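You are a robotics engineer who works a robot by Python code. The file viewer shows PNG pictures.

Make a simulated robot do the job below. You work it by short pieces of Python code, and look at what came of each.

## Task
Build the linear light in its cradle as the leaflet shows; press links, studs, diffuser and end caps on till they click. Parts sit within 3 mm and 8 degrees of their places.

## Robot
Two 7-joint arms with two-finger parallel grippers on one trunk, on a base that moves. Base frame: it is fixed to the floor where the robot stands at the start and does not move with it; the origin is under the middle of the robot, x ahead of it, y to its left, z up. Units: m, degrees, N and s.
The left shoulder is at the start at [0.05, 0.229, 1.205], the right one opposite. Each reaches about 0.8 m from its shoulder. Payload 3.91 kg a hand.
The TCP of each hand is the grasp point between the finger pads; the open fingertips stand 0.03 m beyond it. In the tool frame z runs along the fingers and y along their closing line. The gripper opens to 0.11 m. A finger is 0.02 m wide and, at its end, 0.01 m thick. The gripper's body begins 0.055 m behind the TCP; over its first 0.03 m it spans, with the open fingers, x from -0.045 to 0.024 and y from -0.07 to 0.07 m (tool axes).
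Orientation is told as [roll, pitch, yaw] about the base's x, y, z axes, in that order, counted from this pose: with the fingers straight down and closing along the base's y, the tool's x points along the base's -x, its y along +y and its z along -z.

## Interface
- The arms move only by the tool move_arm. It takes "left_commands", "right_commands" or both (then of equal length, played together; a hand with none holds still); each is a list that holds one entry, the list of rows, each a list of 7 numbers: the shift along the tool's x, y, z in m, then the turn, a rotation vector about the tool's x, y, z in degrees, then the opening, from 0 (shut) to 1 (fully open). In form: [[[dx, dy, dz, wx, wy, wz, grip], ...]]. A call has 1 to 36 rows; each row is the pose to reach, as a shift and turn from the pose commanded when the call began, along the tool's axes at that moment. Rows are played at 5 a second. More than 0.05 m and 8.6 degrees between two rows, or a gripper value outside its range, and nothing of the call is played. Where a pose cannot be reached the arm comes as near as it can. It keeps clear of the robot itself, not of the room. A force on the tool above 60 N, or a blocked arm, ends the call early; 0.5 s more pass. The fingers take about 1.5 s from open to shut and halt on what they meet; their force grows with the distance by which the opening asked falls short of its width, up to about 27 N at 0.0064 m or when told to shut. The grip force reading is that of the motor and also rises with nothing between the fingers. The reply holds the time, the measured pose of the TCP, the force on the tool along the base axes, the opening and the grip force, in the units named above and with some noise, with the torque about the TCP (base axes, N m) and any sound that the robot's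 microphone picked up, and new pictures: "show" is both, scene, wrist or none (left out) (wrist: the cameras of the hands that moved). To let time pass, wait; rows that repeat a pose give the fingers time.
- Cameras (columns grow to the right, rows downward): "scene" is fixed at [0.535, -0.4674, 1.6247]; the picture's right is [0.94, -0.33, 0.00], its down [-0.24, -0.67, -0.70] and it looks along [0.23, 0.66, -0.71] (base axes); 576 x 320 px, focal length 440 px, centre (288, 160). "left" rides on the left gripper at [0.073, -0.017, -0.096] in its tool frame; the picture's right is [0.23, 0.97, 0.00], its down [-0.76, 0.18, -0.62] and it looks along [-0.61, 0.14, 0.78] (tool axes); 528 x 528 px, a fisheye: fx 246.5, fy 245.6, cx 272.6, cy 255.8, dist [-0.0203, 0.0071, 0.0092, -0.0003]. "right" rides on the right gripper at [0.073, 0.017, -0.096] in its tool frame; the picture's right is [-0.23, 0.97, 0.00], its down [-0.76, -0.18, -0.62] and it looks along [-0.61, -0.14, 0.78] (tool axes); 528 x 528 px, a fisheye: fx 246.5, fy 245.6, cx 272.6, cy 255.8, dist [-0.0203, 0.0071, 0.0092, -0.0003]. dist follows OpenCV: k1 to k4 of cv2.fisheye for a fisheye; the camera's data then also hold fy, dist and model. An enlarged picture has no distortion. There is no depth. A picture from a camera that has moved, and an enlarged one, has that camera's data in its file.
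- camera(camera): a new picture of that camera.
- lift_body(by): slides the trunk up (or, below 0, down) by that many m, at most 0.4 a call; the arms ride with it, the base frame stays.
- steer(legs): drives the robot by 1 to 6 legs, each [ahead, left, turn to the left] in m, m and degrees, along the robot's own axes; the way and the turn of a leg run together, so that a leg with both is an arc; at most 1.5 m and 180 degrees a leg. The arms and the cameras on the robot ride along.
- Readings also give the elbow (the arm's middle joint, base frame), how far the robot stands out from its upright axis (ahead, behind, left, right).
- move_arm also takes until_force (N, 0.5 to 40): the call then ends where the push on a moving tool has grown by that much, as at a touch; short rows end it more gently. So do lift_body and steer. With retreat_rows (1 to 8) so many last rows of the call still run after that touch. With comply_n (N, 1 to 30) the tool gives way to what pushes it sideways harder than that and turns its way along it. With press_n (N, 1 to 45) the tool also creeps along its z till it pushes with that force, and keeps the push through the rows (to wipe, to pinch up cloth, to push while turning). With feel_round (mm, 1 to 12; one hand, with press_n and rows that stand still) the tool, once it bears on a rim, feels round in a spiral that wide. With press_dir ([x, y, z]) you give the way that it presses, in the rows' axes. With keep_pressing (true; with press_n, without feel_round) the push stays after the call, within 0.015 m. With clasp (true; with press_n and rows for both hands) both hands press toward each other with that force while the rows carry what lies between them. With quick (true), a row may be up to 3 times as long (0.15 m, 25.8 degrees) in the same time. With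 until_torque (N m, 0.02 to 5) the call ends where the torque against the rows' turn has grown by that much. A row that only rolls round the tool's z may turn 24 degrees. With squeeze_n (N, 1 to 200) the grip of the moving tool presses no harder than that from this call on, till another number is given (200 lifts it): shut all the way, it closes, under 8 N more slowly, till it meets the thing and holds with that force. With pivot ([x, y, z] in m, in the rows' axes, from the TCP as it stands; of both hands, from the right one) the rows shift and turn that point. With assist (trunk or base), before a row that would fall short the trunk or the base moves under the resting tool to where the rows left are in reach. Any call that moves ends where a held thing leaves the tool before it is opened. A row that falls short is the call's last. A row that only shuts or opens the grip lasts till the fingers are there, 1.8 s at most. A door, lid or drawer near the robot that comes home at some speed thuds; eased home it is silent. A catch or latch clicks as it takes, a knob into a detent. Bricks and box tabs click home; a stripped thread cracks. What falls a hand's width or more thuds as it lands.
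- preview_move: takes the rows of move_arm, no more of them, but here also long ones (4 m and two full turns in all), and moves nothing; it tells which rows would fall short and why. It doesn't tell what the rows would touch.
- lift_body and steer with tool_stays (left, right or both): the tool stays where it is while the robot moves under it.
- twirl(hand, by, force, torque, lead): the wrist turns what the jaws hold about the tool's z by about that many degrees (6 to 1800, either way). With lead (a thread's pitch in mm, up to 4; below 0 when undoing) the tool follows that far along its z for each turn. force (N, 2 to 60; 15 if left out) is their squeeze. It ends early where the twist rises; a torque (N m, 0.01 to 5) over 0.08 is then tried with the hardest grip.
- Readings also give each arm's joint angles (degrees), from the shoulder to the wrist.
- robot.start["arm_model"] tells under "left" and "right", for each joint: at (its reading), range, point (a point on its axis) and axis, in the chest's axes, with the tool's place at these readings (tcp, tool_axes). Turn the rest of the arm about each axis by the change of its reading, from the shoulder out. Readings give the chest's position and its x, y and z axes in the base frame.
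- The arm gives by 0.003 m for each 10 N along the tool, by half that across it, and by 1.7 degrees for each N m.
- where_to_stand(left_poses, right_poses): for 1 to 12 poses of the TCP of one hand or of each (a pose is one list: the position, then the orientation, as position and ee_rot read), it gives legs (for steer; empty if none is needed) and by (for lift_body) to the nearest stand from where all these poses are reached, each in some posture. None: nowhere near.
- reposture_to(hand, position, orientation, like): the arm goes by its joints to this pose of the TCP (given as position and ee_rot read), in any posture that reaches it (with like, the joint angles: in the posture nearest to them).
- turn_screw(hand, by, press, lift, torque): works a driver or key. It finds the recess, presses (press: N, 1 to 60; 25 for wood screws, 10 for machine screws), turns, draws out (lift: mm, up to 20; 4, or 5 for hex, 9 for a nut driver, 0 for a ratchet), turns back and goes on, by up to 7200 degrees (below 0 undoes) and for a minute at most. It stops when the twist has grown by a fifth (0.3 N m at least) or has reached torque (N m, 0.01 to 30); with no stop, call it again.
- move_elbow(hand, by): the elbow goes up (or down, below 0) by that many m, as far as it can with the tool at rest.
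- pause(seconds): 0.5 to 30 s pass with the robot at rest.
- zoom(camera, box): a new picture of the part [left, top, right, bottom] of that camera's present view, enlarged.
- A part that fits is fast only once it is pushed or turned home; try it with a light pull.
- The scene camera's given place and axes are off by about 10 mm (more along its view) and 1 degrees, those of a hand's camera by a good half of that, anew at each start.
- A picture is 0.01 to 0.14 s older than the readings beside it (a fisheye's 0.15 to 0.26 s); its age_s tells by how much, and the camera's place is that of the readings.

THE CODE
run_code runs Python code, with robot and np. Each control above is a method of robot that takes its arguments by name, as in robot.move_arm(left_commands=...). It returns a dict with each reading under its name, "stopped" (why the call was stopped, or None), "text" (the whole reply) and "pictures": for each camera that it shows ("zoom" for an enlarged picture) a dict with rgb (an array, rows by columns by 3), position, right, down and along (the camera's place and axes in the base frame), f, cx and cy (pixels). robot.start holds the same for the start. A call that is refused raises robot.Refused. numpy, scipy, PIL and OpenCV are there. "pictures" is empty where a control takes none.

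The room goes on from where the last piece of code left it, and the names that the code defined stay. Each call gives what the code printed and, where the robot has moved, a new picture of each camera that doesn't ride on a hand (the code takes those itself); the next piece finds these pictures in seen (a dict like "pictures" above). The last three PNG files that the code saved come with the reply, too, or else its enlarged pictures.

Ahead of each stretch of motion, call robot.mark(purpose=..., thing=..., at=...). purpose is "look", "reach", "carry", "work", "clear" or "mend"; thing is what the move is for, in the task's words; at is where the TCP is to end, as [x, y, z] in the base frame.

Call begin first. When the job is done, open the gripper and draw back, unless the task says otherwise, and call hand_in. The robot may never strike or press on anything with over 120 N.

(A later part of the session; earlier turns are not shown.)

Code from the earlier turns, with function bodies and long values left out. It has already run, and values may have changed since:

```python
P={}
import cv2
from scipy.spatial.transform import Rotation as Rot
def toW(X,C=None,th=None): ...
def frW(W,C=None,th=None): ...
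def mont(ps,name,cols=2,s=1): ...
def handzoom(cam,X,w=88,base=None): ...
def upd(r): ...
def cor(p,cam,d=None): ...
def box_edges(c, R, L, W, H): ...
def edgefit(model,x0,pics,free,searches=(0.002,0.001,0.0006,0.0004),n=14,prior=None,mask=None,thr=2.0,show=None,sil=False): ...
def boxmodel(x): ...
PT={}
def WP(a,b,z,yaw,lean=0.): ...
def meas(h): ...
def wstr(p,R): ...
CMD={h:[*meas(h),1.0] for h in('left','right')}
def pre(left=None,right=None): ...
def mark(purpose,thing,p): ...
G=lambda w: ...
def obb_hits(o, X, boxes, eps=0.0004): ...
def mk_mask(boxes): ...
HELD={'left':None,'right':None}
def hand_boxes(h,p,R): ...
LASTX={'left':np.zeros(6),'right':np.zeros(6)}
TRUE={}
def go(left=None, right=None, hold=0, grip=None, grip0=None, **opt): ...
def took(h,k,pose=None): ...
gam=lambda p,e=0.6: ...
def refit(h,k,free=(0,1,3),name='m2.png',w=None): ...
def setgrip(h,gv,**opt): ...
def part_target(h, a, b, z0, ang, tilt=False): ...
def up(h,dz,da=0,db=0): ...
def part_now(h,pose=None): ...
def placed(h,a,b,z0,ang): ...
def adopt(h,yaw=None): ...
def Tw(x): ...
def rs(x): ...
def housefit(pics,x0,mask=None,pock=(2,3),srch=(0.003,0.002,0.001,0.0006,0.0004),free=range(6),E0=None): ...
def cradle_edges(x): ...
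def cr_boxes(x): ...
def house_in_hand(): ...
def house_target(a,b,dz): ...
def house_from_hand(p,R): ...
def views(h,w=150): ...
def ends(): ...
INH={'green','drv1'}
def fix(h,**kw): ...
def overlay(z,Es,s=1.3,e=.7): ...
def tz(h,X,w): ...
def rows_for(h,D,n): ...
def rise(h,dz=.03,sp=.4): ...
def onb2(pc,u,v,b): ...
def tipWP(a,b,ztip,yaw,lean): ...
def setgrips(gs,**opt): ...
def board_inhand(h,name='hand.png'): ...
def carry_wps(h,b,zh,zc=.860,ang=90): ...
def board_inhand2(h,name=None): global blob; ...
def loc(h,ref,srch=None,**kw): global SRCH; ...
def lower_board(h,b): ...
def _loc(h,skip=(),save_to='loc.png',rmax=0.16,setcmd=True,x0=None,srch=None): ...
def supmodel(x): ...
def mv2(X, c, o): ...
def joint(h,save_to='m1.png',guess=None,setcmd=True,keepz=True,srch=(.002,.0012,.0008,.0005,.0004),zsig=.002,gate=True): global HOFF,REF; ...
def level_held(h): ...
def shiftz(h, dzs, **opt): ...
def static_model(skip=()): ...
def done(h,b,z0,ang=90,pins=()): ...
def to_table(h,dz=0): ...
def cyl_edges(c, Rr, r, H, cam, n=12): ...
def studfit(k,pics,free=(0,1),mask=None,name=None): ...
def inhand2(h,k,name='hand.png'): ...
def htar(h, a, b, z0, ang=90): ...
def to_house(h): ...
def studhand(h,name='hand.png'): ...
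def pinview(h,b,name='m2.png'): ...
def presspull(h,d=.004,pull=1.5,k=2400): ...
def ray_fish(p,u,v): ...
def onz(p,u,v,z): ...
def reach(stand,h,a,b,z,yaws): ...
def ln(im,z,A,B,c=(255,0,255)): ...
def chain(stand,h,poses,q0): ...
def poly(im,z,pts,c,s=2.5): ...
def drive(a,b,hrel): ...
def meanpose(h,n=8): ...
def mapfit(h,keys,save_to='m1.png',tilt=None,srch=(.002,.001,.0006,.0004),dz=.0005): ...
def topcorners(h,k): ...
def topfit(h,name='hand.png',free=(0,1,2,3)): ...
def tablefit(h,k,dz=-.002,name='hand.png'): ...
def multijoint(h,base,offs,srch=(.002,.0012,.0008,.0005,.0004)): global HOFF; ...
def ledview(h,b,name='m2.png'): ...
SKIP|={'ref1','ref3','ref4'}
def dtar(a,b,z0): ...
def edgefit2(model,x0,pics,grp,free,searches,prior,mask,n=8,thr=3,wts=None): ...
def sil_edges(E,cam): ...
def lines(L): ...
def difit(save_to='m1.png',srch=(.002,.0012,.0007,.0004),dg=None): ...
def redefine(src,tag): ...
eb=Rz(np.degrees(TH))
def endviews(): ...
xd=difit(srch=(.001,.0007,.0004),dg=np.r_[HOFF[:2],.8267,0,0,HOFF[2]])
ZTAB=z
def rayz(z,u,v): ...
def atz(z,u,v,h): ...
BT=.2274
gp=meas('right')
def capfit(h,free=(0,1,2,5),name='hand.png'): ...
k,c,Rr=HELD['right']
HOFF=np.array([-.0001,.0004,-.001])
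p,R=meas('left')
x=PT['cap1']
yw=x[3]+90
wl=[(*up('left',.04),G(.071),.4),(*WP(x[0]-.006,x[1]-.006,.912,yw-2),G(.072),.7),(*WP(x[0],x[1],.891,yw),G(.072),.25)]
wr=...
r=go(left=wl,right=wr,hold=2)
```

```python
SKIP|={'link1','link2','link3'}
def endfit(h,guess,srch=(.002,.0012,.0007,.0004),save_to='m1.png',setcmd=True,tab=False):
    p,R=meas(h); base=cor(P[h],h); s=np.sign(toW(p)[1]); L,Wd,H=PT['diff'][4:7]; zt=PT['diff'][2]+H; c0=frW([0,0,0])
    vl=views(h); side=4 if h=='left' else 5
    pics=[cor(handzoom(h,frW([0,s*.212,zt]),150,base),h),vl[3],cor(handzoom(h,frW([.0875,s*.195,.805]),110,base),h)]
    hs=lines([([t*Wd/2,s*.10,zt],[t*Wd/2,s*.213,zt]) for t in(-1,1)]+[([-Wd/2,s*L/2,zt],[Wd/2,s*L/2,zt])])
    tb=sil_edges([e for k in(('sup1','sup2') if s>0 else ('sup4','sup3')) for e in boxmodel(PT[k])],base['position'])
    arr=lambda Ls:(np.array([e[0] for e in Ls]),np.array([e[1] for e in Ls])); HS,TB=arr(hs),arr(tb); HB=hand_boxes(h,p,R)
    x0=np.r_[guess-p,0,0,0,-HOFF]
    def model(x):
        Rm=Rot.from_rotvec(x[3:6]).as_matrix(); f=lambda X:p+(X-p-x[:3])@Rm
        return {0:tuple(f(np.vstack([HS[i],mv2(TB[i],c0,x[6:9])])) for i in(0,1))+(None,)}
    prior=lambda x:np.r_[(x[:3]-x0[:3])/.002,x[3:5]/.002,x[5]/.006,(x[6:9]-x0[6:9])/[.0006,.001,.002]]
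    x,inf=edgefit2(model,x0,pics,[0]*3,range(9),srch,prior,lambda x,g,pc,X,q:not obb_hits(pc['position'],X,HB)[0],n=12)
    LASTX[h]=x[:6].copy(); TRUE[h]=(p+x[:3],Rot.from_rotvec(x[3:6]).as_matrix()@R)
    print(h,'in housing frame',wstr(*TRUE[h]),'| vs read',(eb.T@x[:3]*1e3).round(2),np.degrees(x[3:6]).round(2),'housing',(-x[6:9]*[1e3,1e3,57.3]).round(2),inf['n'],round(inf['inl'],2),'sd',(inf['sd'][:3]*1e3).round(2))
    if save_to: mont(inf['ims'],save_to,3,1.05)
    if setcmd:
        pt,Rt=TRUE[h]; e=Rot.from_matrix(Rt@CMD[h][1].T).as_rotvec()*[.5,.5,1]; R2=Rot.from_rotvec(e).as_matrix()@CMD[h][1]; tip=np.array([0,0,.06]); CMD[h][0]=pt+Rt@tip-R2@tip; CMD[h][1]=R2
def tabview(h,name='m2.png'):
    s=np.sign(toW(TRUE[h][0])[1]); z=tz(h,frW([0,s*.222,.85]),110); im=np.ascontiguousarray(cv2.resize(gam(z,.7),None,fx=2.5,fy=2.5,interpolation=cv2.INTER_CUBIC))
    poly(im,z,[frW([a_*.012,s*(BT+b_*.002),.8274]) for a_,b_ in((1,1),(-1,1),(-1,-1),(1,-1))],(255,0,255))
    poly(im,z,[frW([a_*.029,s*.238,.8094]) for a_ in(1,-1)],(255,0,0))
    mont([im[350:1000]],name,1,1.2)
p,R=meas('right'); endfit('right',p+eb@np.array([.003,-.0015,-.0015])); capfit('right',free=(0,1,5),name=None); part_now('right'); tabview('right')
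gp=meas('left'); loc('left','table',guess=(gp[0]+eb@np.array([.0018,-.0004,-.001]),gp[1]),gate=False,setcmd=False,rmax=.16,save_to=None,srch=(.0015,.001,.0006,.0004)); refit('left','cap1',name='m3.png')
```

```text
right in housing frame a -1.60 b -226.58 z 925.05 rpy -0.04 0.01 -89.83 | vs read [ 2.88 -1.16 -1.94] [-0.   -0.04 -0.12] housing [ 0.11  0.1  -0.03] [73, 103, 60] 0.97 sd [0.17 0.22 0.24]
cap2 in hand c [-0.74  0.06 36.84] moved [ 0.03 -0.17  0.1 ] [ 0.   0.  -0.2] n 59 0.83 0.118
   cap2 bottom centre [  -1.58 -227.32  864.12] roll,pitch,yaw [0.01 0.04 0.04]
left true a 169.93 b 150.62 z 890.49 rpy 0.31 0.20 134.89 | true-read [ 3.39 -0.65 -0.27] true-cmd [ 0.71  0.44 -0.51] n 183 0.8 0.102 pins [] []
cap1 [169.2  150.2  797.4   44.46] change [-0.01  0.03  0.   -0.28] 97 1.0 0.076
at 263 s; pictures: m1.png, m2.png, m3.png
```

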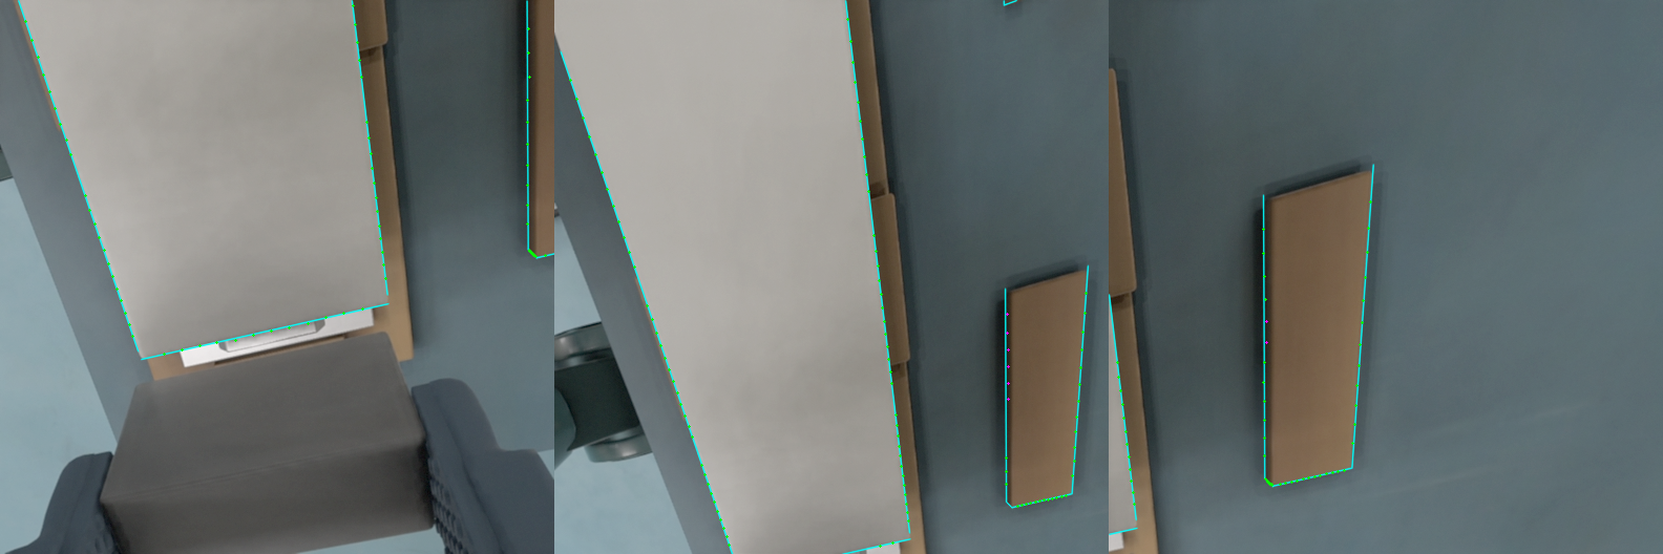

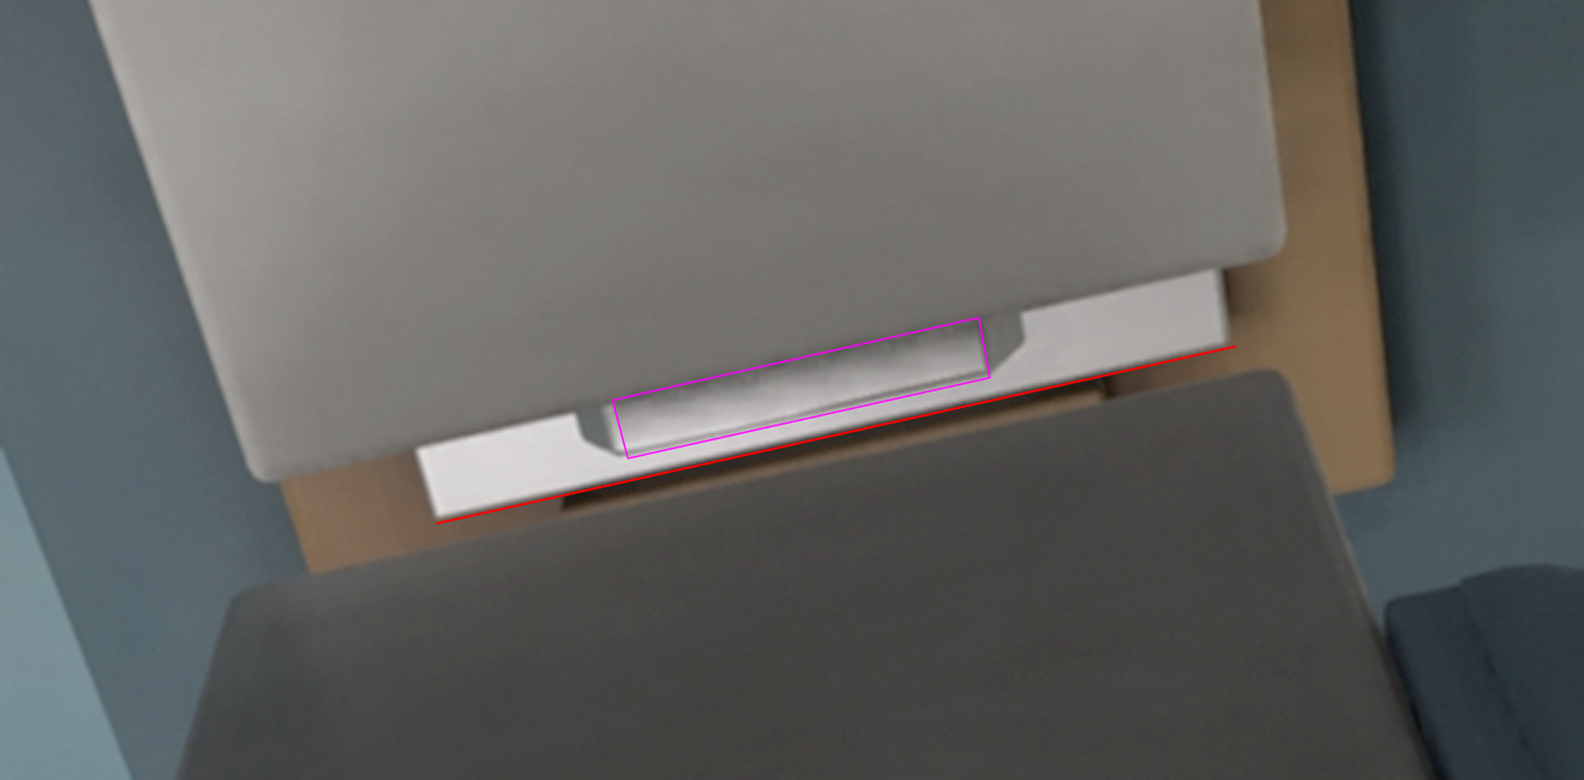

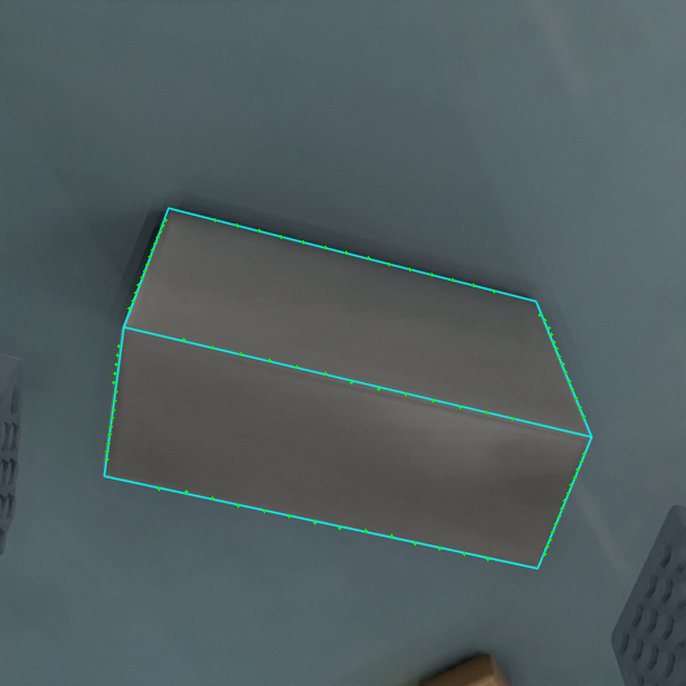

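```python
p,R=TRUE['left']; x=PT['cap1']; top=frW([x[0],x[1],x[2]+x[6]]); rel=R.T@(top-p); CMD['left'][0]=top-CMD['left'][1]@rel; print(wstr(*CMD['left'][:2]))
wl=[(*WP(x[0],x[1],.885,x[3]+90),G(.072),.1),(*WP(x[0],x[1],.8586,x[3]+90),G(.072),.15)]
wr=[(*part_target('right',-.0003,-.2273,.857,0),0,.08),(*part_target('right',-.0003,-.2273,.8305,0),0,.14)]
mark('carry','end cap',wr[-1][0]); r=go(left=wl,right=wr,hold=2); print(r.get('heard'))
endfit('right',CMD['right'][0],srch=(.0015,.001,.0006,.0004)); capfit('right',free=(0,1,5)); part_now('right')
```

```text
a 169.86 b 150.33 z 890.49 rpy 0.00 0.00 134.74
left F(a,b,z) [ 0.   0.3 -1. ] T [0.03, -0.02, 0.02] open 0.0713 grip 0.0 q [72.8, 33.9, -93.4, 86.8, -103.9, 76.3, 7.0]
right F(a,b,z) [-0.4  0.4 -0.4] T [0.03, 0.01, -0.02] open 0.057 grip 26.7 q [59.5, 60.3, -85.0, 132.9, -115.6, 84.5, -14.1]
t 265.5 stopped None ["left joints allow a turn about the tool's z of: [180.0, -170.0]", "right joints allow a turn about the tool's z of: [190.0, -160.0]"] chest z 1.2051
   left est a 171.16 b 150.20 z 859.54 rpy 0.29 0.31 134.83 | off aim mm [1.95 0.   0.94] rows 11
   right est a -0.12 b -225.55 z 891.17 rpy -0.09 0.08 -89.87 | off aim mm [ 0.24  1.   -0.25] rows 11
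None
right in housing frame a -0.34 b -225.59 z 891.63 rpy -0.09 0.09 -89.82 | vs read [ 2.66 -1.2  -1.48] [-0.   -0.04 -0.07] housing [ 0.07  0.05 -0.03] [39, 85, 48] 0.97 sd [0.13 0.19 0.24]
cap2 in hand c [-2.   -0.03 36.94] moved [-1.26 -0.09  0.1 ] [0.   0.   0.21] n 30 0.93 0.05
   cap2 bottom centre [  -0.46 -227.5   830.6 ] roll,pitch,yaw [ 0.08  0.09 -0.16]
at 266 s; pictures: scene, m1.png, hand.png
```

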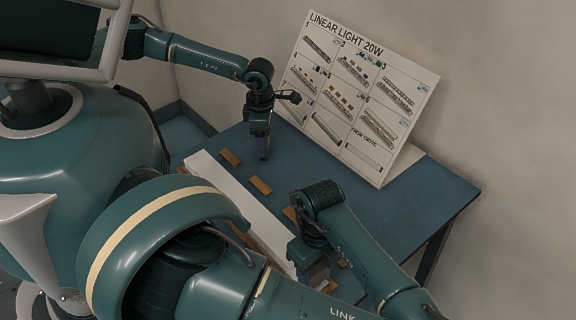

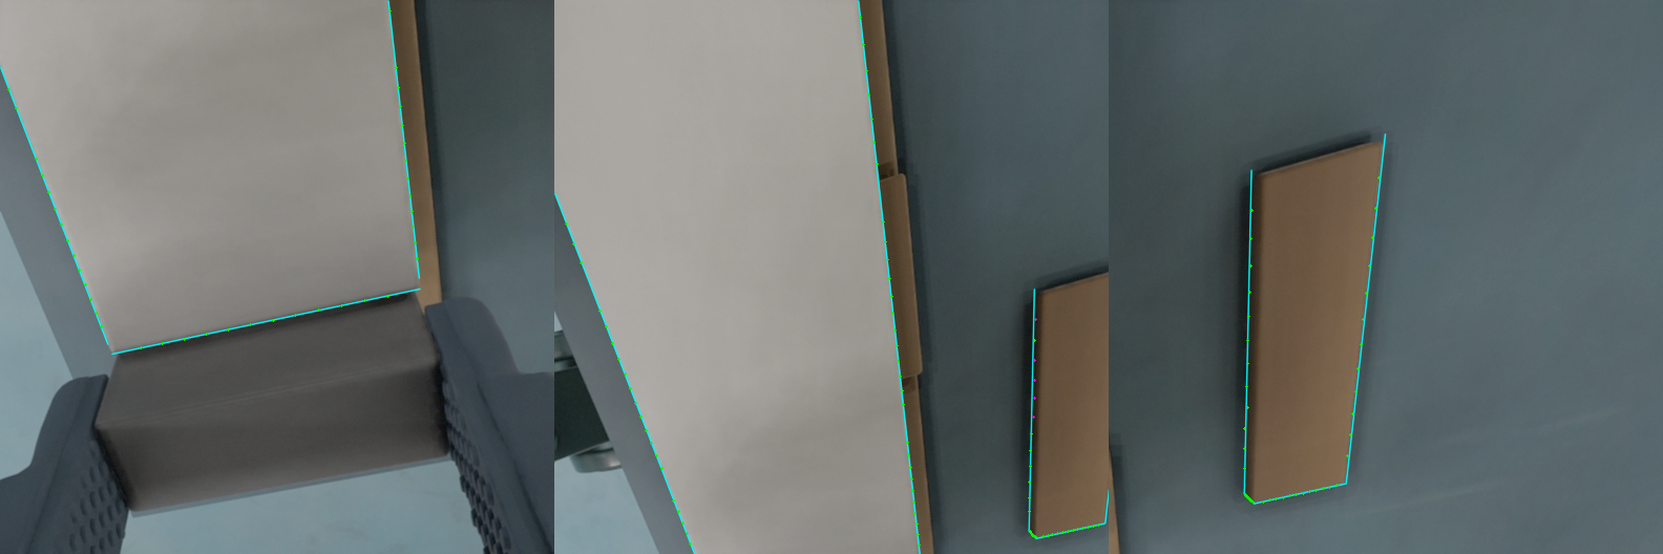

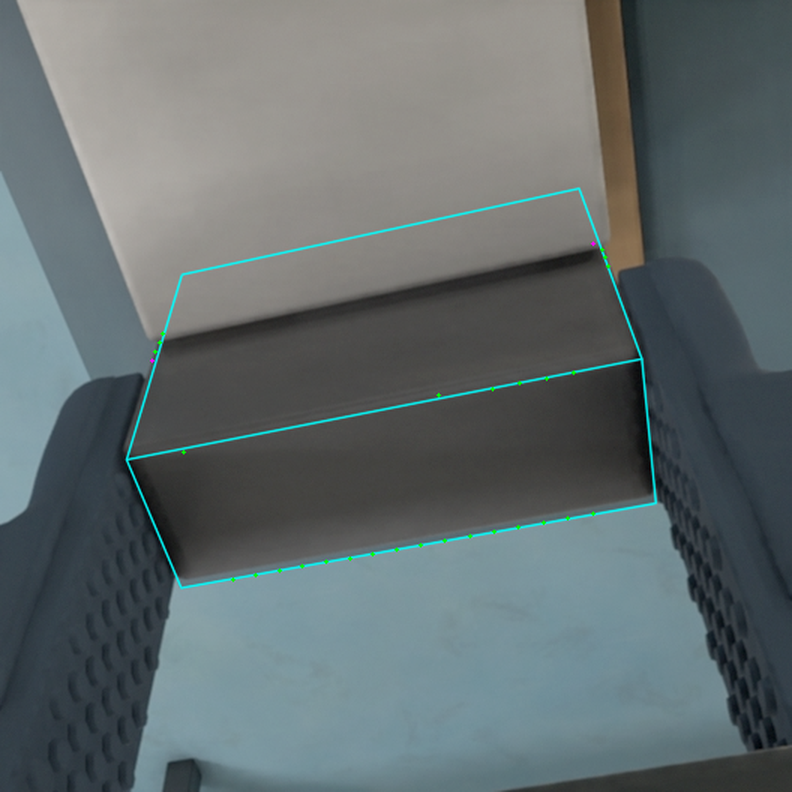

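```python
k,c,Rr=HELD['right']; HELD['right']=(k,np.array([-.00076,.0001,.0368]),Rot.from_rotvec([0,0,np.radians(-.15)]).as_matrix()@Rr); part_now('right')
wr=[(*part_target('right',-.0002,-.2273,.8295,0),0,.02),(*part_target('right',-.0002,-.2273,.8070,0),0,.1)]
mark('work','end cap',wr[-1][0]); r=go(right=wr,until_force=8,hold=1); print(r.get('heard'))
endfit('right',meas('right')[0]+LASTX['right'][:3],srch=(.0015,.001,.0006,.0004),setcmd=False); part_now('right')
```

```text
cap2 bottom centre [  -0.33 -226.26  830.74] roll,pitch,yaw [ 0.09  0.09 -0.01]
right F(a,b,z) [-0.8  0.2  0.1] T [-0.01, 0.0, 0.0] open 0.057 grip 27.0 q [58.9, 60.5, -85.1, 132.6, -116.1, 84.1, -14.5]
t 267.2 stopped stopped in row 6 (right hand): the force on the tool changed by as much as was asked; the commanded pose now lies on the row's line, as far along as the tool got ["right joints allow a turn about the tool's z of: [190.0, -160.0]", "stopped in row 6 (right hand): the force on the tool changed by as much as was asked; the commanded pose now lies on the row's line, as far along as the tool got"] chest z 1.205
   right est a -1.35 b -227.68 z 887.94 rpy -0.11 0.08 -89.83 | off aim mm [-1.05 -1.14 20.05] rows 11
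None
right in housing frame a 0.07 b -227.10 z 887.20 rpy -0.20 0.09 -89.80 | vs read [ 4.09 -0.61 -2.21] [-0.03  0.05 -0.04] housing [-1.33  0.33 -0.17] [37, 80, 43] 0.94 sd [0.13 0.18 0.24]
   cap2 bottom centre [  -0.04 -227.76  826.31] roll,pitch,yaw [0.09 0.2  0.02]
at 267 s; pictures: scene, m1.png
```

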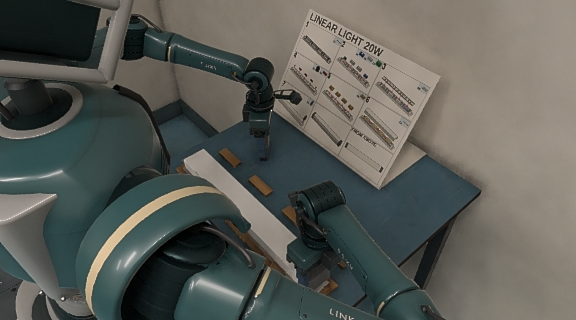

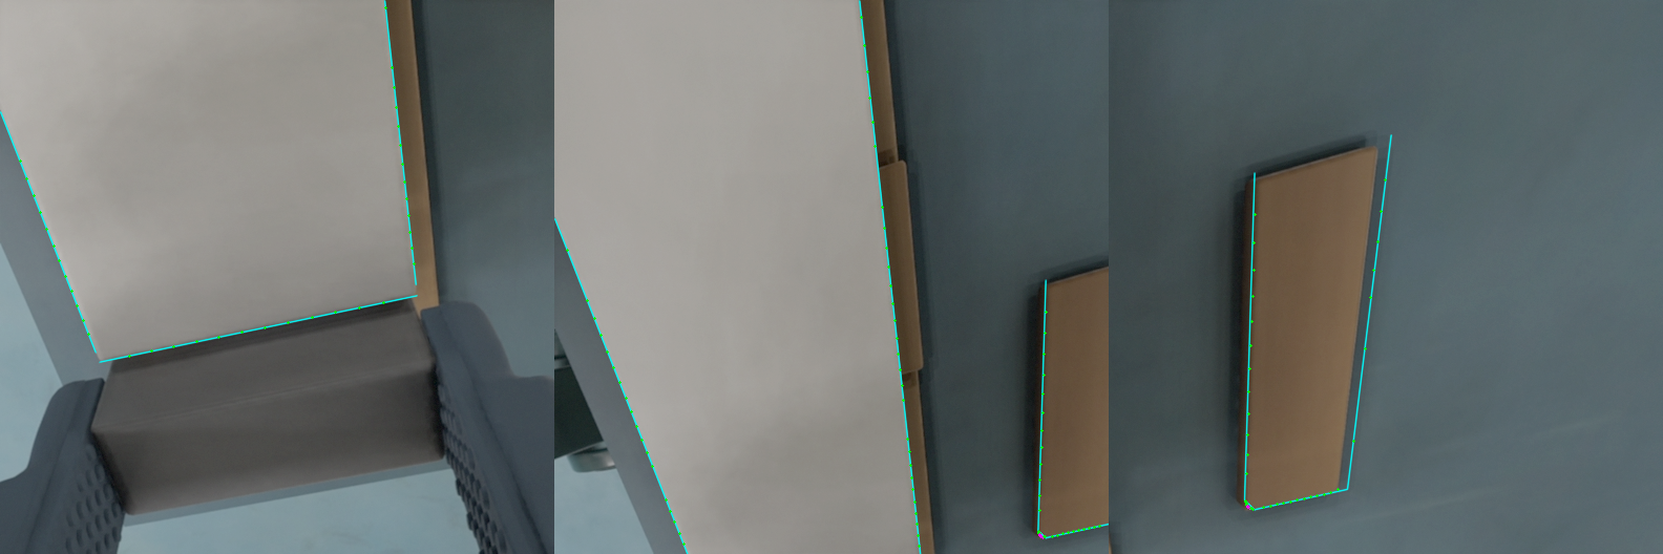

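```python
mark('work','end cap',part_target('right',0,-BT,.8094,0)[0])
r=upd(robot.move_arm(right_commands=[[[0,0,0,0,0,0,0.]]*3],press_n=12,feel_round=3))
print([l for l in r['text'].split('\n') if not l.startswith(('left','chest','trunk','stands'))])
print('read',wstr(*meas('right')))
endfit('right',meas('right')[0]+eb@np.array([.0028,-.0012,-.0015]),srch=(.0015,.001,.0006,.0004),setcmd=False); part_now('right')
```

```text
['t: 269.9', 'right_position: [0.7215, -0.0716, 0.8721]', 'right_ee_rot: [-0.2, 0.0, -69.8]', 'right_wrist_force: [1.2, 0.1, 0.3]', 'right_mean force: [-0.19, -0.14, 2.51]', 'right_torque: [-0.01, 0.02, 0.0]', 'right_opening: 0.057', 'right_grip_force: 27.0', 'right_joint angles: [57.0, 59.7, -86.2, 130.8, -118.7, 82.4, -14.8]', 'right_elbow: [0.7339, -0.3679, 1.1101]', "right joints allow a turn about the tool's z of: [210.0, -160.0]", 'the right tool went since the first touch: [-0.0001, 0.0002, -0.0009]', 'robot x, y, heading: [0.3585, 0.0045, 23.1]', 'heard: snap', 'stopped in row 3 (right hand): it sank and bears again, or is held from two sides; the commanded pose is now the measured one']
read a -1.33 b -224.60 z 872.24 rpy -0.05 0.06 -89.76
right in housing frame a 0.98 b -225.58 z 873.19 rpy -0.04 0.05 -89.75 | vs read [ 2.31 -0.98  0.95] [-0.   -0.01  0.  ] housing [ 0.16  0.45 -0.01] [11, 22, 27] 0.92 sd [0.44 0.99 0.87]
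   cap2 bottom centre [   1.04 -226.28  812.29] roll,pitch,yaw [0.05 0.04 0.06]
at 270 s; pictures: scene, m1.png
```

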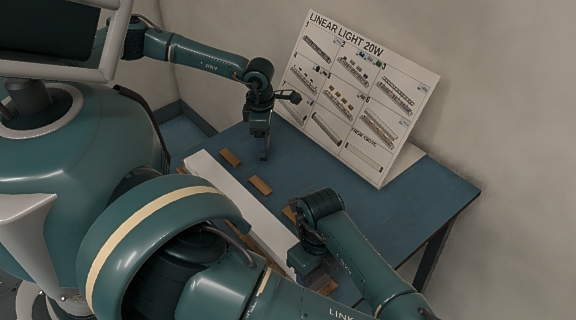

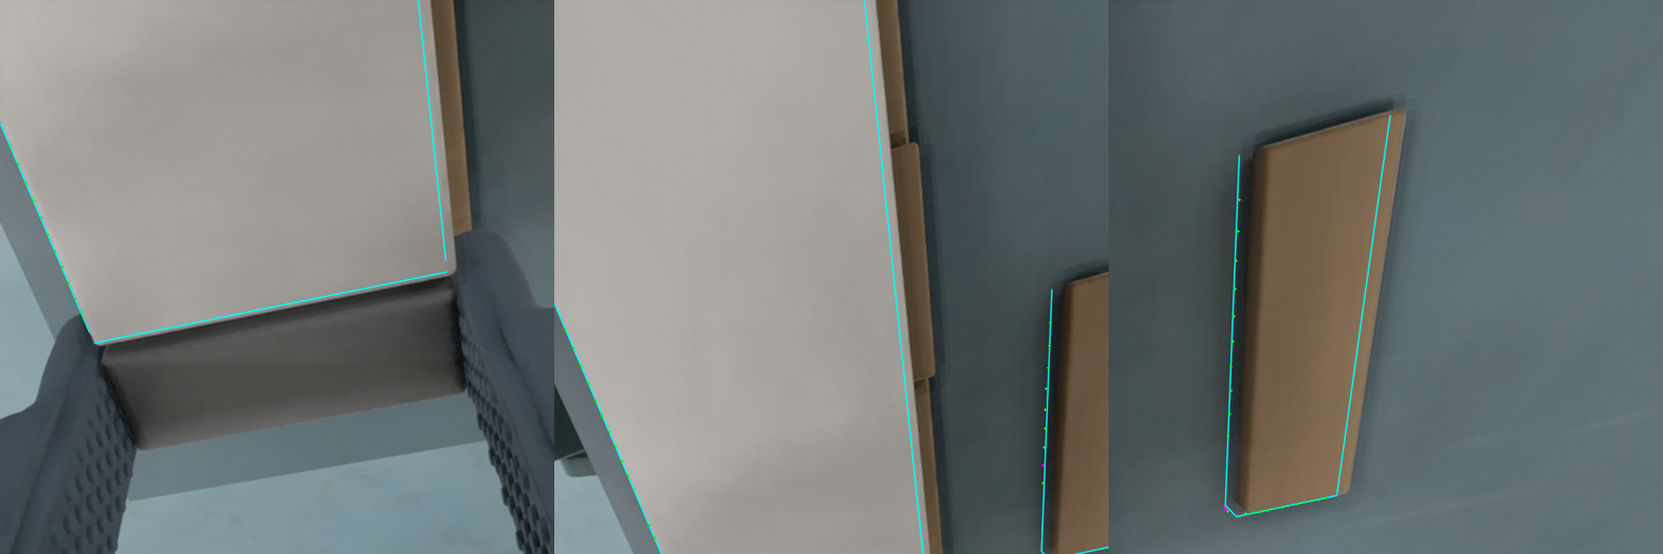

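```python
p,R=meas('right'); endfit('right',p+eb@np.array([.0008,-.001,-.0012]),srch=(.002,.0015,.001,.0006,.0004),setcmd=False); part_now('right')
CMD['right'][0]=TRUE['right'][0].copy(); CMD['right'][1]=TRUE['right'][1].copy()
r=presspull('right',d=.006,pull=1.5,k=2400)
```

```text
right in housing frame a -0.20 b -226.39 z 870.36 rpy -0.02 0.04 -89.79 | vs read [ 1.13 -1.79 -1.88] [-0.01 -0.04 -0.03] housing [-0.09  0.04 -0.06] [35, 47, 46] 1.0 sd [0.12 0.18 0.23]
   cap2 bottom centre [  -0.11 -227.11  809.47] roll,pitch,yaw [0.04 0.02 0.03]
right F(a,b,z) [-1.5 -2.6 16. ] T [-0.1, 0.19, -0.01] open 0.057 grip 27.1 q [56.9, 59.6, -86.1, 130.6, -118.7, 82.4, -14.9]
t 270.7 stopped None ["right joints allow a turn about the tool's z of: [210.0, -160.0]"] chest z 1.2065
press [-0.05, -2.67, 16.45] None
right F(a,b,z) [ 0.1  0.1 -2.6] T [-0.01, 0.01, -0.02] open 0.057 grip 27.1 q [56.9, 59.7, -86.1, 130.9, -118.7, 82.4, -14.7]
t 271.6 stopped None ["right joints allow a turn about the tool's z of: [210.0, -160.0]"] chest z 1.2055
pull [0.1, 0.07, -2.74] None
at 272 s; pictures: scene, m1.png
```

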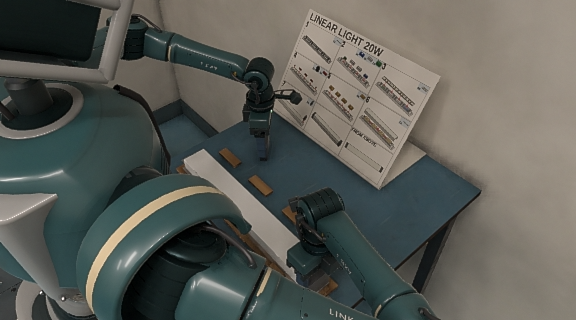

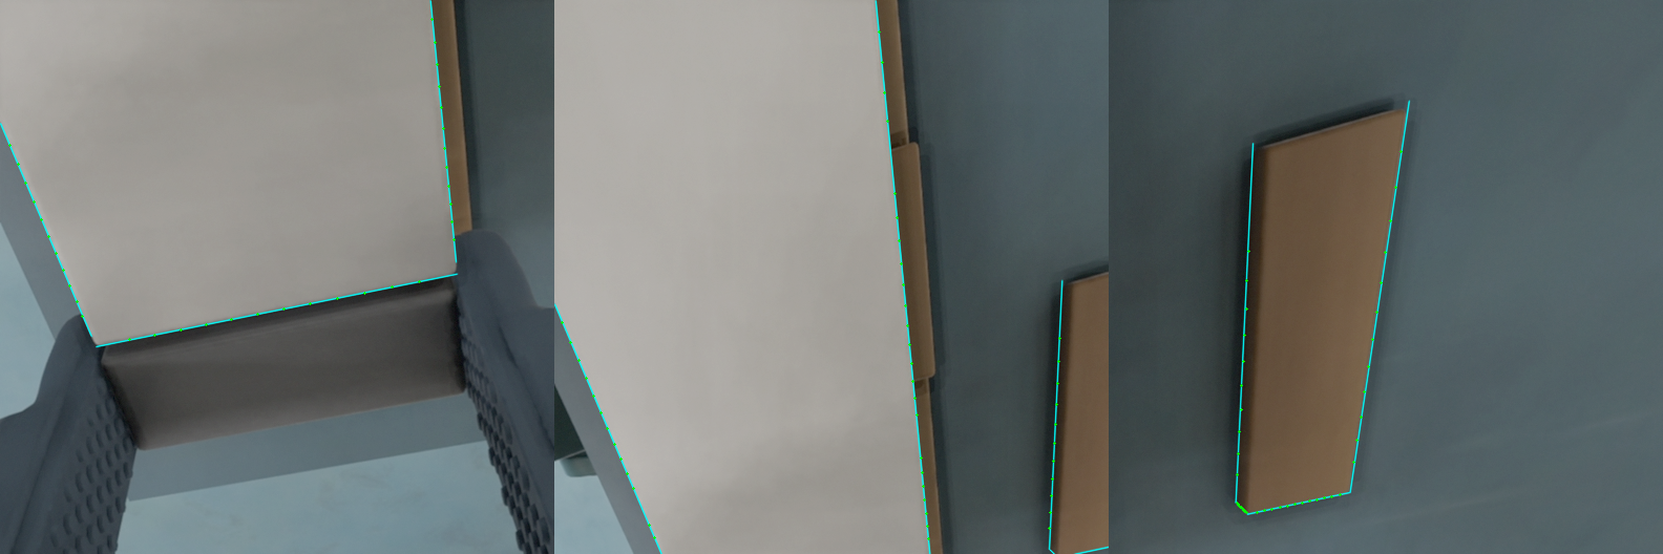

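```python
mark('clear','end cap',up('right',.04)[0])
r=shiftz('right',[-.002,-.002]); r=setgrips({'right':G(.071),'left':0},squeeze_n=27); print(r.get('heard'))
placed('right',0,-.2272,.8094,0); INH.add('cap2'); to_table('right',0)
gp=meas('left'); loc('left','table',guess=(gp[0]+eb@np.array([.0025,-.0006,-.0008]),gp[1]),gate=False,setcmd=False,rmax=.16,save_to=None,srch=(.0015,.001,.0006,.0004)); print('read',wstr(*gp))
took('left','cap1',TRUE['left']); print((HELD['left'][1]*1e3).round(2)); level_held('left'); k,c,Rr=HELD['left']; HELD['left']=(k,c*[1,0,1],Rr); capfit('left'); print(HELD['left'][2].round(4))
```

```text
right F(a,b,z) [-0.1 -0.3  2.8] T [-0.01, 0.05, 0.01] open 0.057 grip 26.6 q [56.8, 59.7, -86.1, 130.8, -118.8, 82.4, -14.8]
t 272.1 stopped None ["right joints allow a turn about the tool's z of: [210.0, -160.0]"] chest z 1.2057
right F(a,b,z) [-0.2  1.8 -0.4] T [0.02, 0.0, -0.01] open 0.0709 grip 0.2 q [56.7, 59.6, -86.2, 130.7, -118.9, 82.3, -14.8]
left F(a,b,z) [-0.4 -0.6 -0.7] T [-0.03, 0.03, 0.04] open 0.057 grip 27.0 q [72.8, 33.9, -93.4, 86.9, -103.9, 76.3, 7.0]
t 273.2 stopped None ["left joints allow a turn about the tool's z of: [180.0, -170.0]", "right joints allow a turn about the tool's z of: [210.0, -160.0]"] chest z 1.2056
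None
left true a 168.96 b 150.78 z 858.71 rpy 0.29 0.39 134.86 | true-read [ 1.33 -0.21 -0.89] true-cmd [-0.24  0.58  0.11] n 122 0.77 0.098 pins [] []
read a 167.63 b 150.99 z 859.60 rpy -0.15 0.28 134.66
[ 0.33  0.06 37.29]
cap1 in hand c [ 0.19 -0.   37.7 ] moved [-0.13 -0.    0.41] [ 0.    0.   -0.47] n 64 1.0 0.045
[[-0.0011 -1.      0.    ]
 [-1.      0.0011  0.    ]
 [ 0.      0.     -1.    ]]
at 273 s; pictures: scene, hand.png
```

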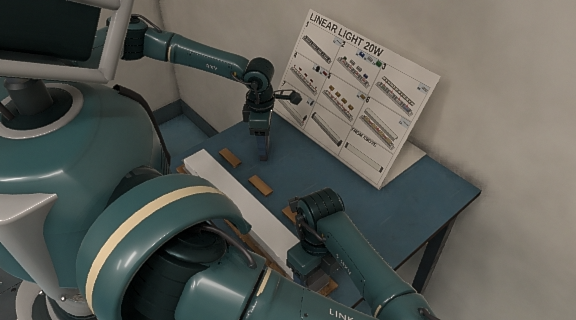

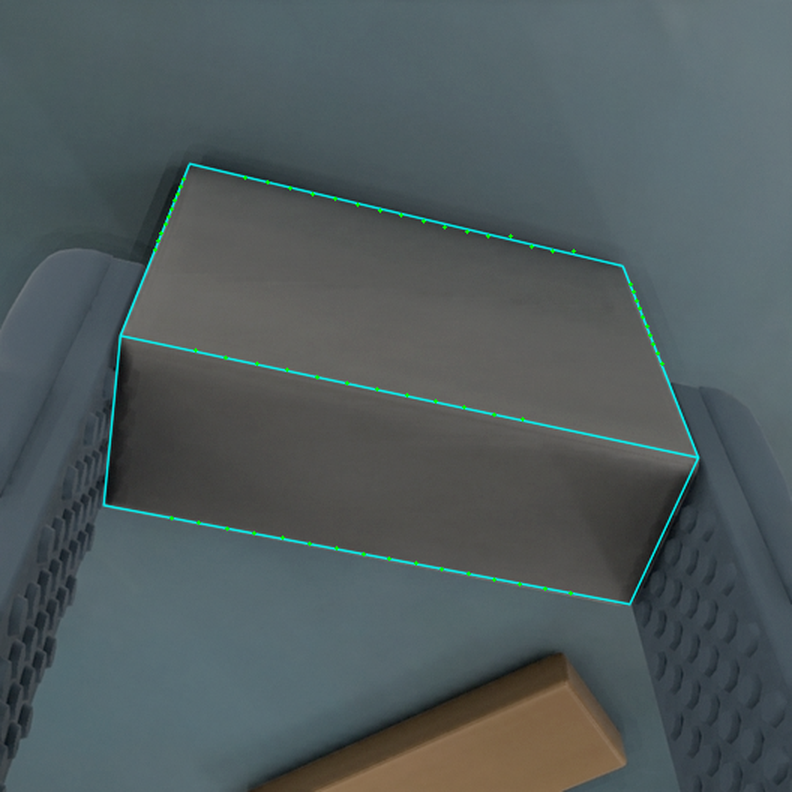

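```python
CMD['left'][0]=TRUE['left'][0].copy(); CMD['left'][1]=WP(0,0,0,134.75,-.15)[1]
wr=[(*up('right',.045),G(.071),.4),(*WP(0.0,-.36,.99,-90),G(.08),.6)]
wl=[(*up('left',.05),0,.5),(*htar('left',.05,.235,.868,0),0,.7),(*htar('left',0,BT,.872,0),0,.5),(*htar('left',0,BT,.863,0),0,.15)]
print(wstr(*wl[-1][:2])); pre(left=wl,right=wr)
mark('carry','end cap',wl[-1][0]); r=go(left=wl,right=wr,hold=2); print(r.get('heard'))
to_house('left'); p,R=meas('left'); print('read',wstr(p,R))
endfit('left',p+eb@np.array([.0016,-.0008,-.001])); HL=HELD['left']; capfit('left',free=(0,1,5),name=None); part_now('left'); tabview('left')
```

```text
a 0.13 b 227.99 z 924.72 rpy 0.00 0.00 89.88
15 every row is in reach
left F(a,b,z) [ 0.7 -0.5 -0.8] T [-0.01, 0.02, 0.01] open 0.057 grip 27.0 q [75.8, 66.7, -94.3, 131.1, -105.6, 80.9, -27.0]
right F(a,b,z) [ 0.5  0.3 -1. ] T [-0.02, -0.03, -0.02] open 0.0801 grip 0.0 q [66.6, 90.4, -72.3, 134.7, -93.7, 85.9, -42.9]
t 276.9 stopped None ["left joints allow a turn about the tool's z of: [140.0, -200.0]", "right joints allow a turn about the tool's z of: [210.0, -130.0]"] chest z 1.2056
   left est a -0.48 b 228.70 z 924.92 rpy 0.48 0.44 89.99 | off aim mm [-0.6   0.71  0.2 ] rows 17
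   right est a -0.20 b -362.37 z 990.01 rpy -0.12 0.18 -89.83 | off aim mm [-0.2  -2.37  0.01] rows 17
None
read a -1.81 b 228.91 z 925.81 rpy 0.25 0.05 89.80
left in housing frame a -1.10 b 227.27 z 924.78 rpy 0.13 0.02 89.99 | vs read [ 0.71 -1.64 -1.02] [ 0.07 -0.1   0.19] housing [-0.23 -0.07  0.01] [47, 137, 86] 0.83 sd [0.16 0.2  0.23]
cap1 in hand c [-0.03 -0.1  37.8 ] moved [-0.23 -0.1   0.1 ] [0.   0.   0.78] n 66 1.0 0.096
   cap1 bottom centre [ -1.13 227.28 862.97] roll,pitch,yaw [-0.02  0.13 -0.72]
at 277 s; pictures: scene, m1.png, m2.png
```

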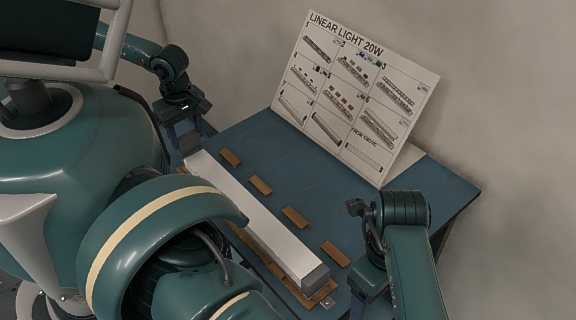

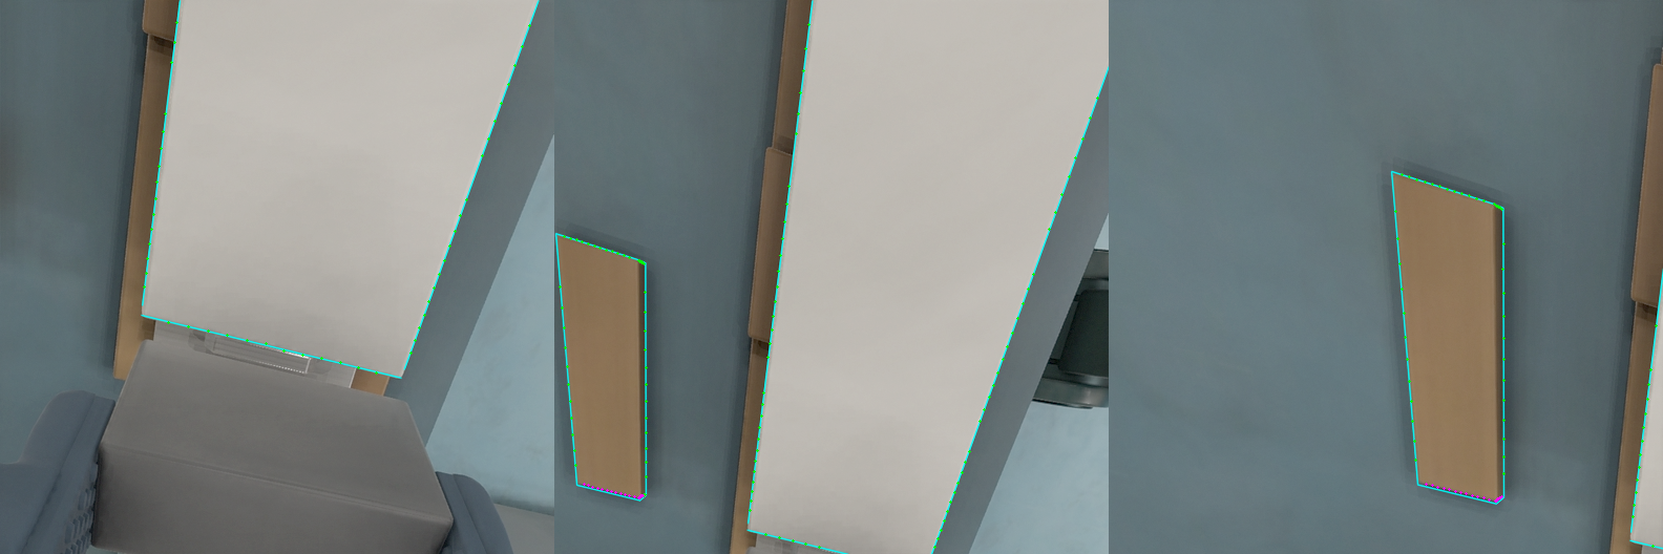

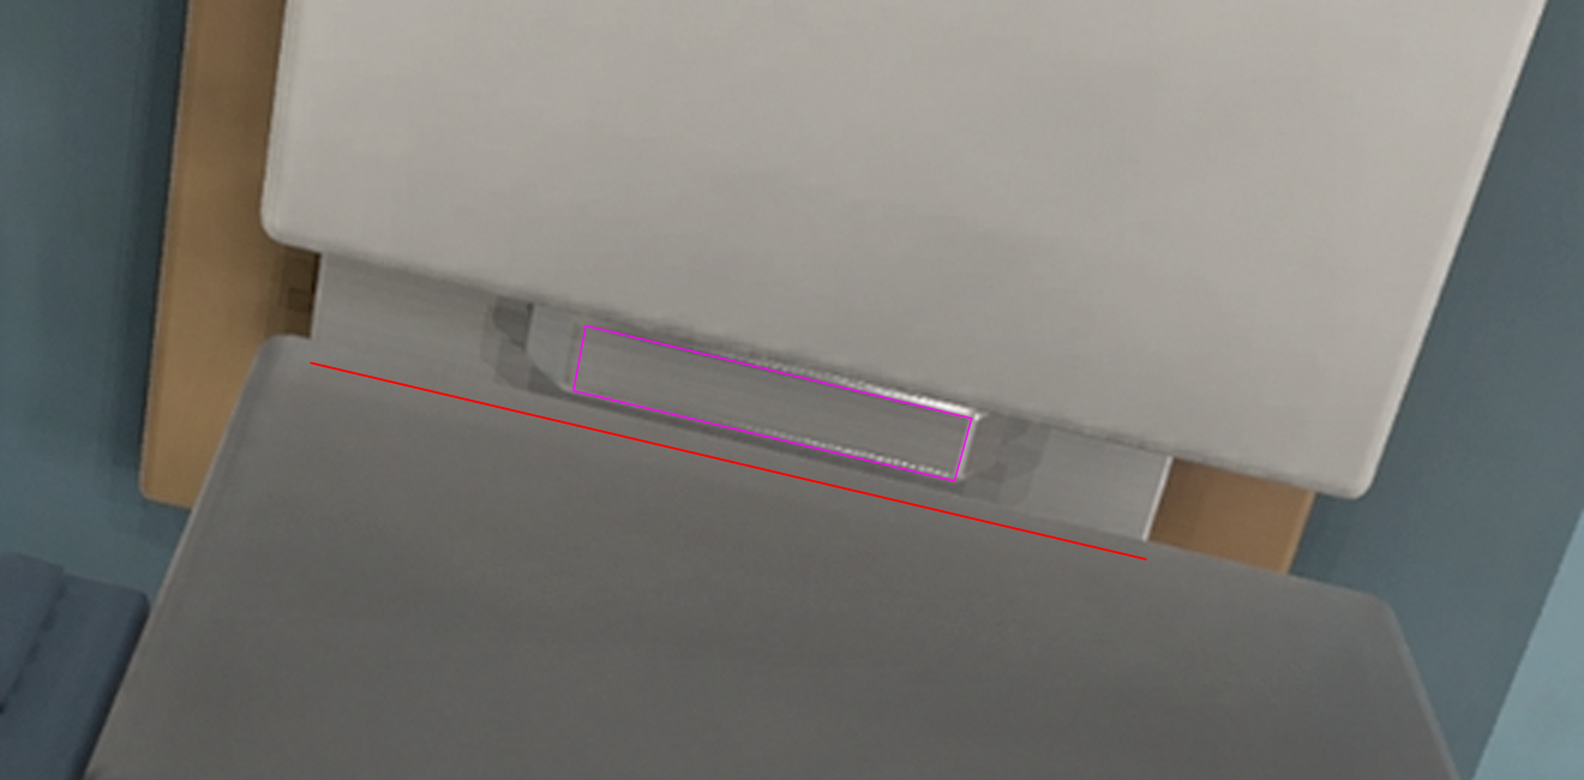

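```python
HELD['left']=(HL[0],np.array([.0001,-.00005,.0377]),HL[2]); part_now('left')
wl=[(*part_target('left',0,.2272,.857,0),0,.08),(*part_target('left',0,.2272,.8305,0),0,.14)]
mark('carry','end cap',wl[-1][0]); r=go(left=wl,hold=2); print(r.get('heard'))
endfit('left',CMD['left'][0],srch=(.0015,.001,.0006,.0004)); part_now('left')
```

```text
cap1 bottom centre [ -1.19 227.14 863.07] roll,pitch,yaw [-0.02  0.13  0.06]
left F(a,b,z) [ 0.4 -0.5  0.1] T [0.0, -0.03, -0.02] open 0.057 grip 27.3 q [74.6, 64.9, -99.2, 128.5, -109.8, 76.5, -26.4]
t 279.2 stopped None ["left joints allow a turn about the tool's z of: [150.0, -200.0]"] chest z 1.2028
   left est a -1.05 b 226.27 z 891.47 rpy 0.03 0.09 90.09 | off aim mm [-1.   -1.03 -0.75] rows 11
None
left in housing frame a 0.44 b 226.17 z 894.27 rpy 0.09 0.11 90.02 | vs read [ 2.19 -1.74  1.78] [ 0.03 -0.05  0.13] housing [-0.63  0.47  0.06] [24, 78, 72] 1.0 sd [0.16 0.31 0.26]
   cap1 bottom centre [  0.39 225.95 832.55] roll,pitch,yaw [-0.11  0.09  0.08]
at 279 s; pictures: scene, m1.png
```

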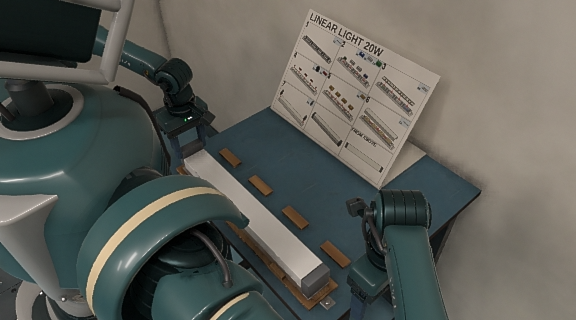

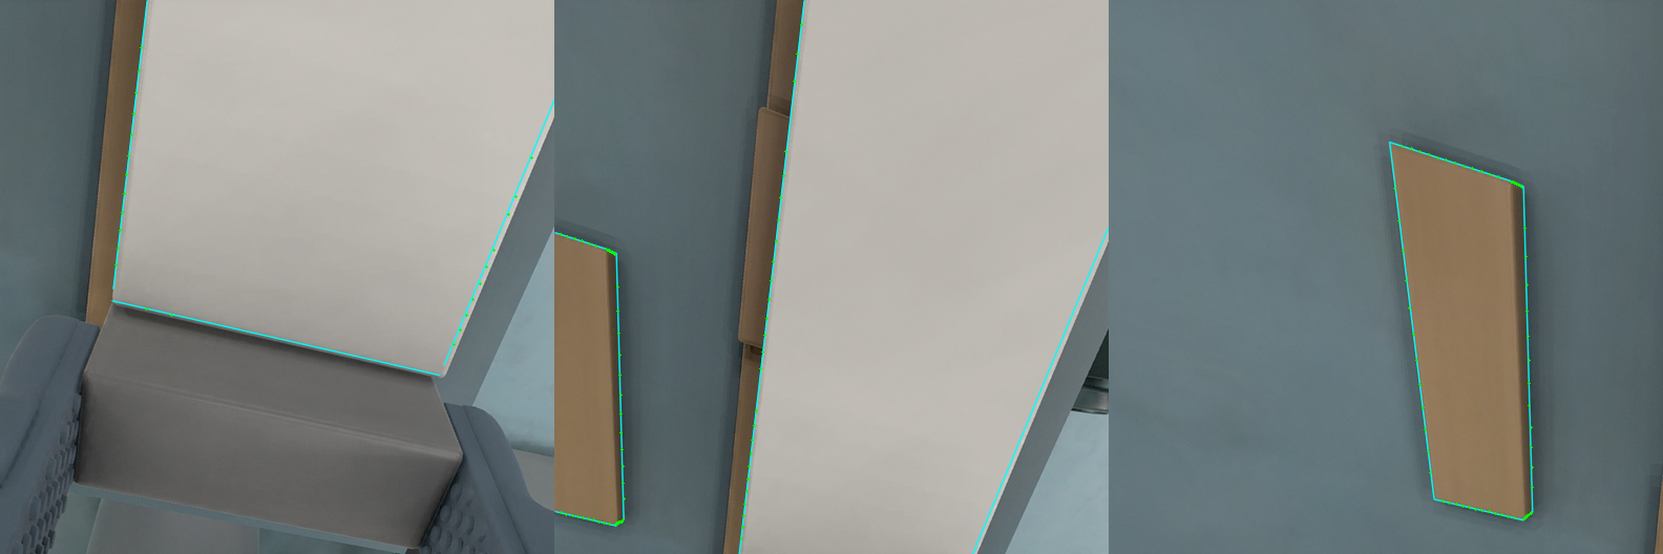

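```python
CMD['left'][1]=wl[-1][1].copy()
p,R=meas('left'); endfit('left',p+eb@np.array([.0007,-.0012,-.0012]),srch=(.001,.0007,.0004)); part_now('left')
```

```text
left in housing frame a 0.76 b 226.38 z 892.04 rpy 0.21 0.10 89.95 | vs read [ 2.52 -1.53 -0.45] [0.   0.06 0.06] housing [-1.96  0.25  0.13] [24, 92, 59] 0.84 sd [0.33 0.87 0.22]
   cap1 bottom centre [  0.59 226.18 830.32] roll,pitch,yaw [-0.1   0.21  0.02]
at 279 s; pictures: m1.png
```

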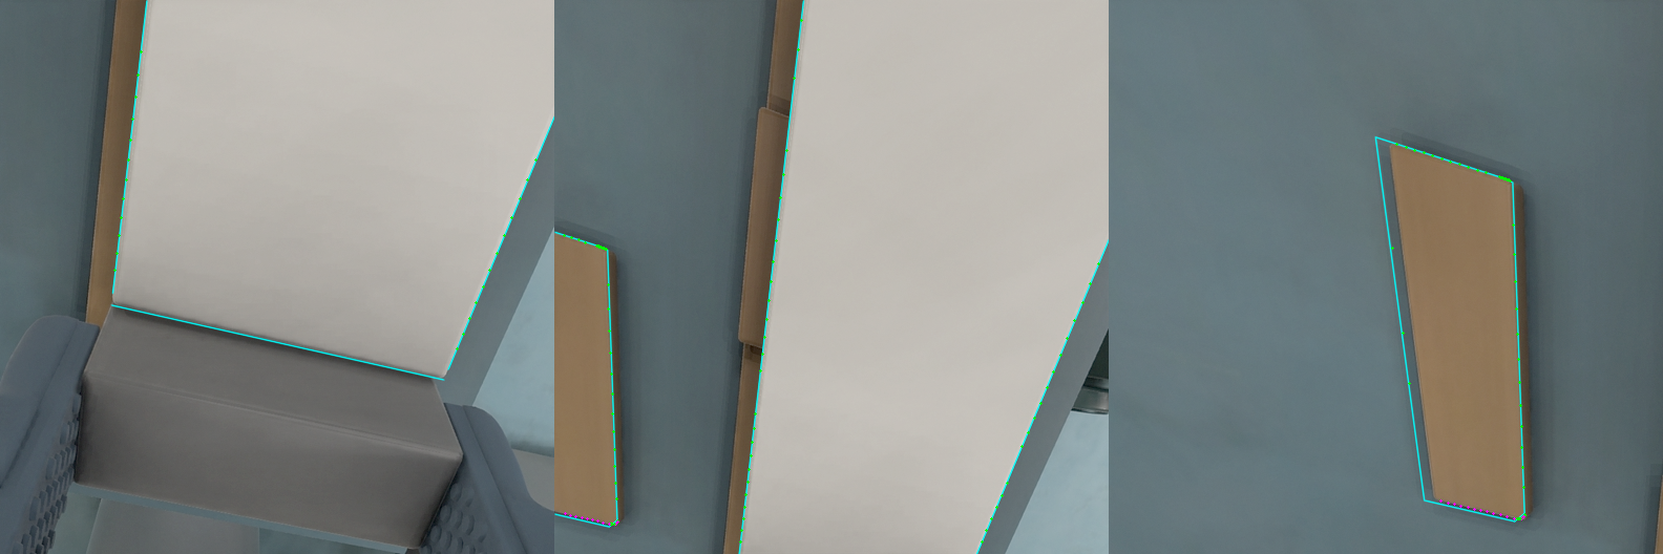

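```python
CMD['left'][1]=wl[-1][1].copy(); HOFF=np.array([0,.0002,.0005])
endfit('left',frW([.0007,.2271,.8920]),srch=(.0008,.0006,.0004)); part_now('left')
```

```text
left in housing frame a 0.46 b 226.14 z 894.22 rpy 0.08 0.11 90.00 | vs read [ 2.21 -1.77  1.73] [ 0.04 -0.06  0.11] housing [-0.42  0.43  0.12] [34, 78, 72] 1.0 sd [0.14 0.17 0.25]
   cap1 bottom centre [  0.42 225.93 832.5 ] roll,pitch,yaw [-0.11  0.08  0.07]
at 279 s; pictures: m1.png
```

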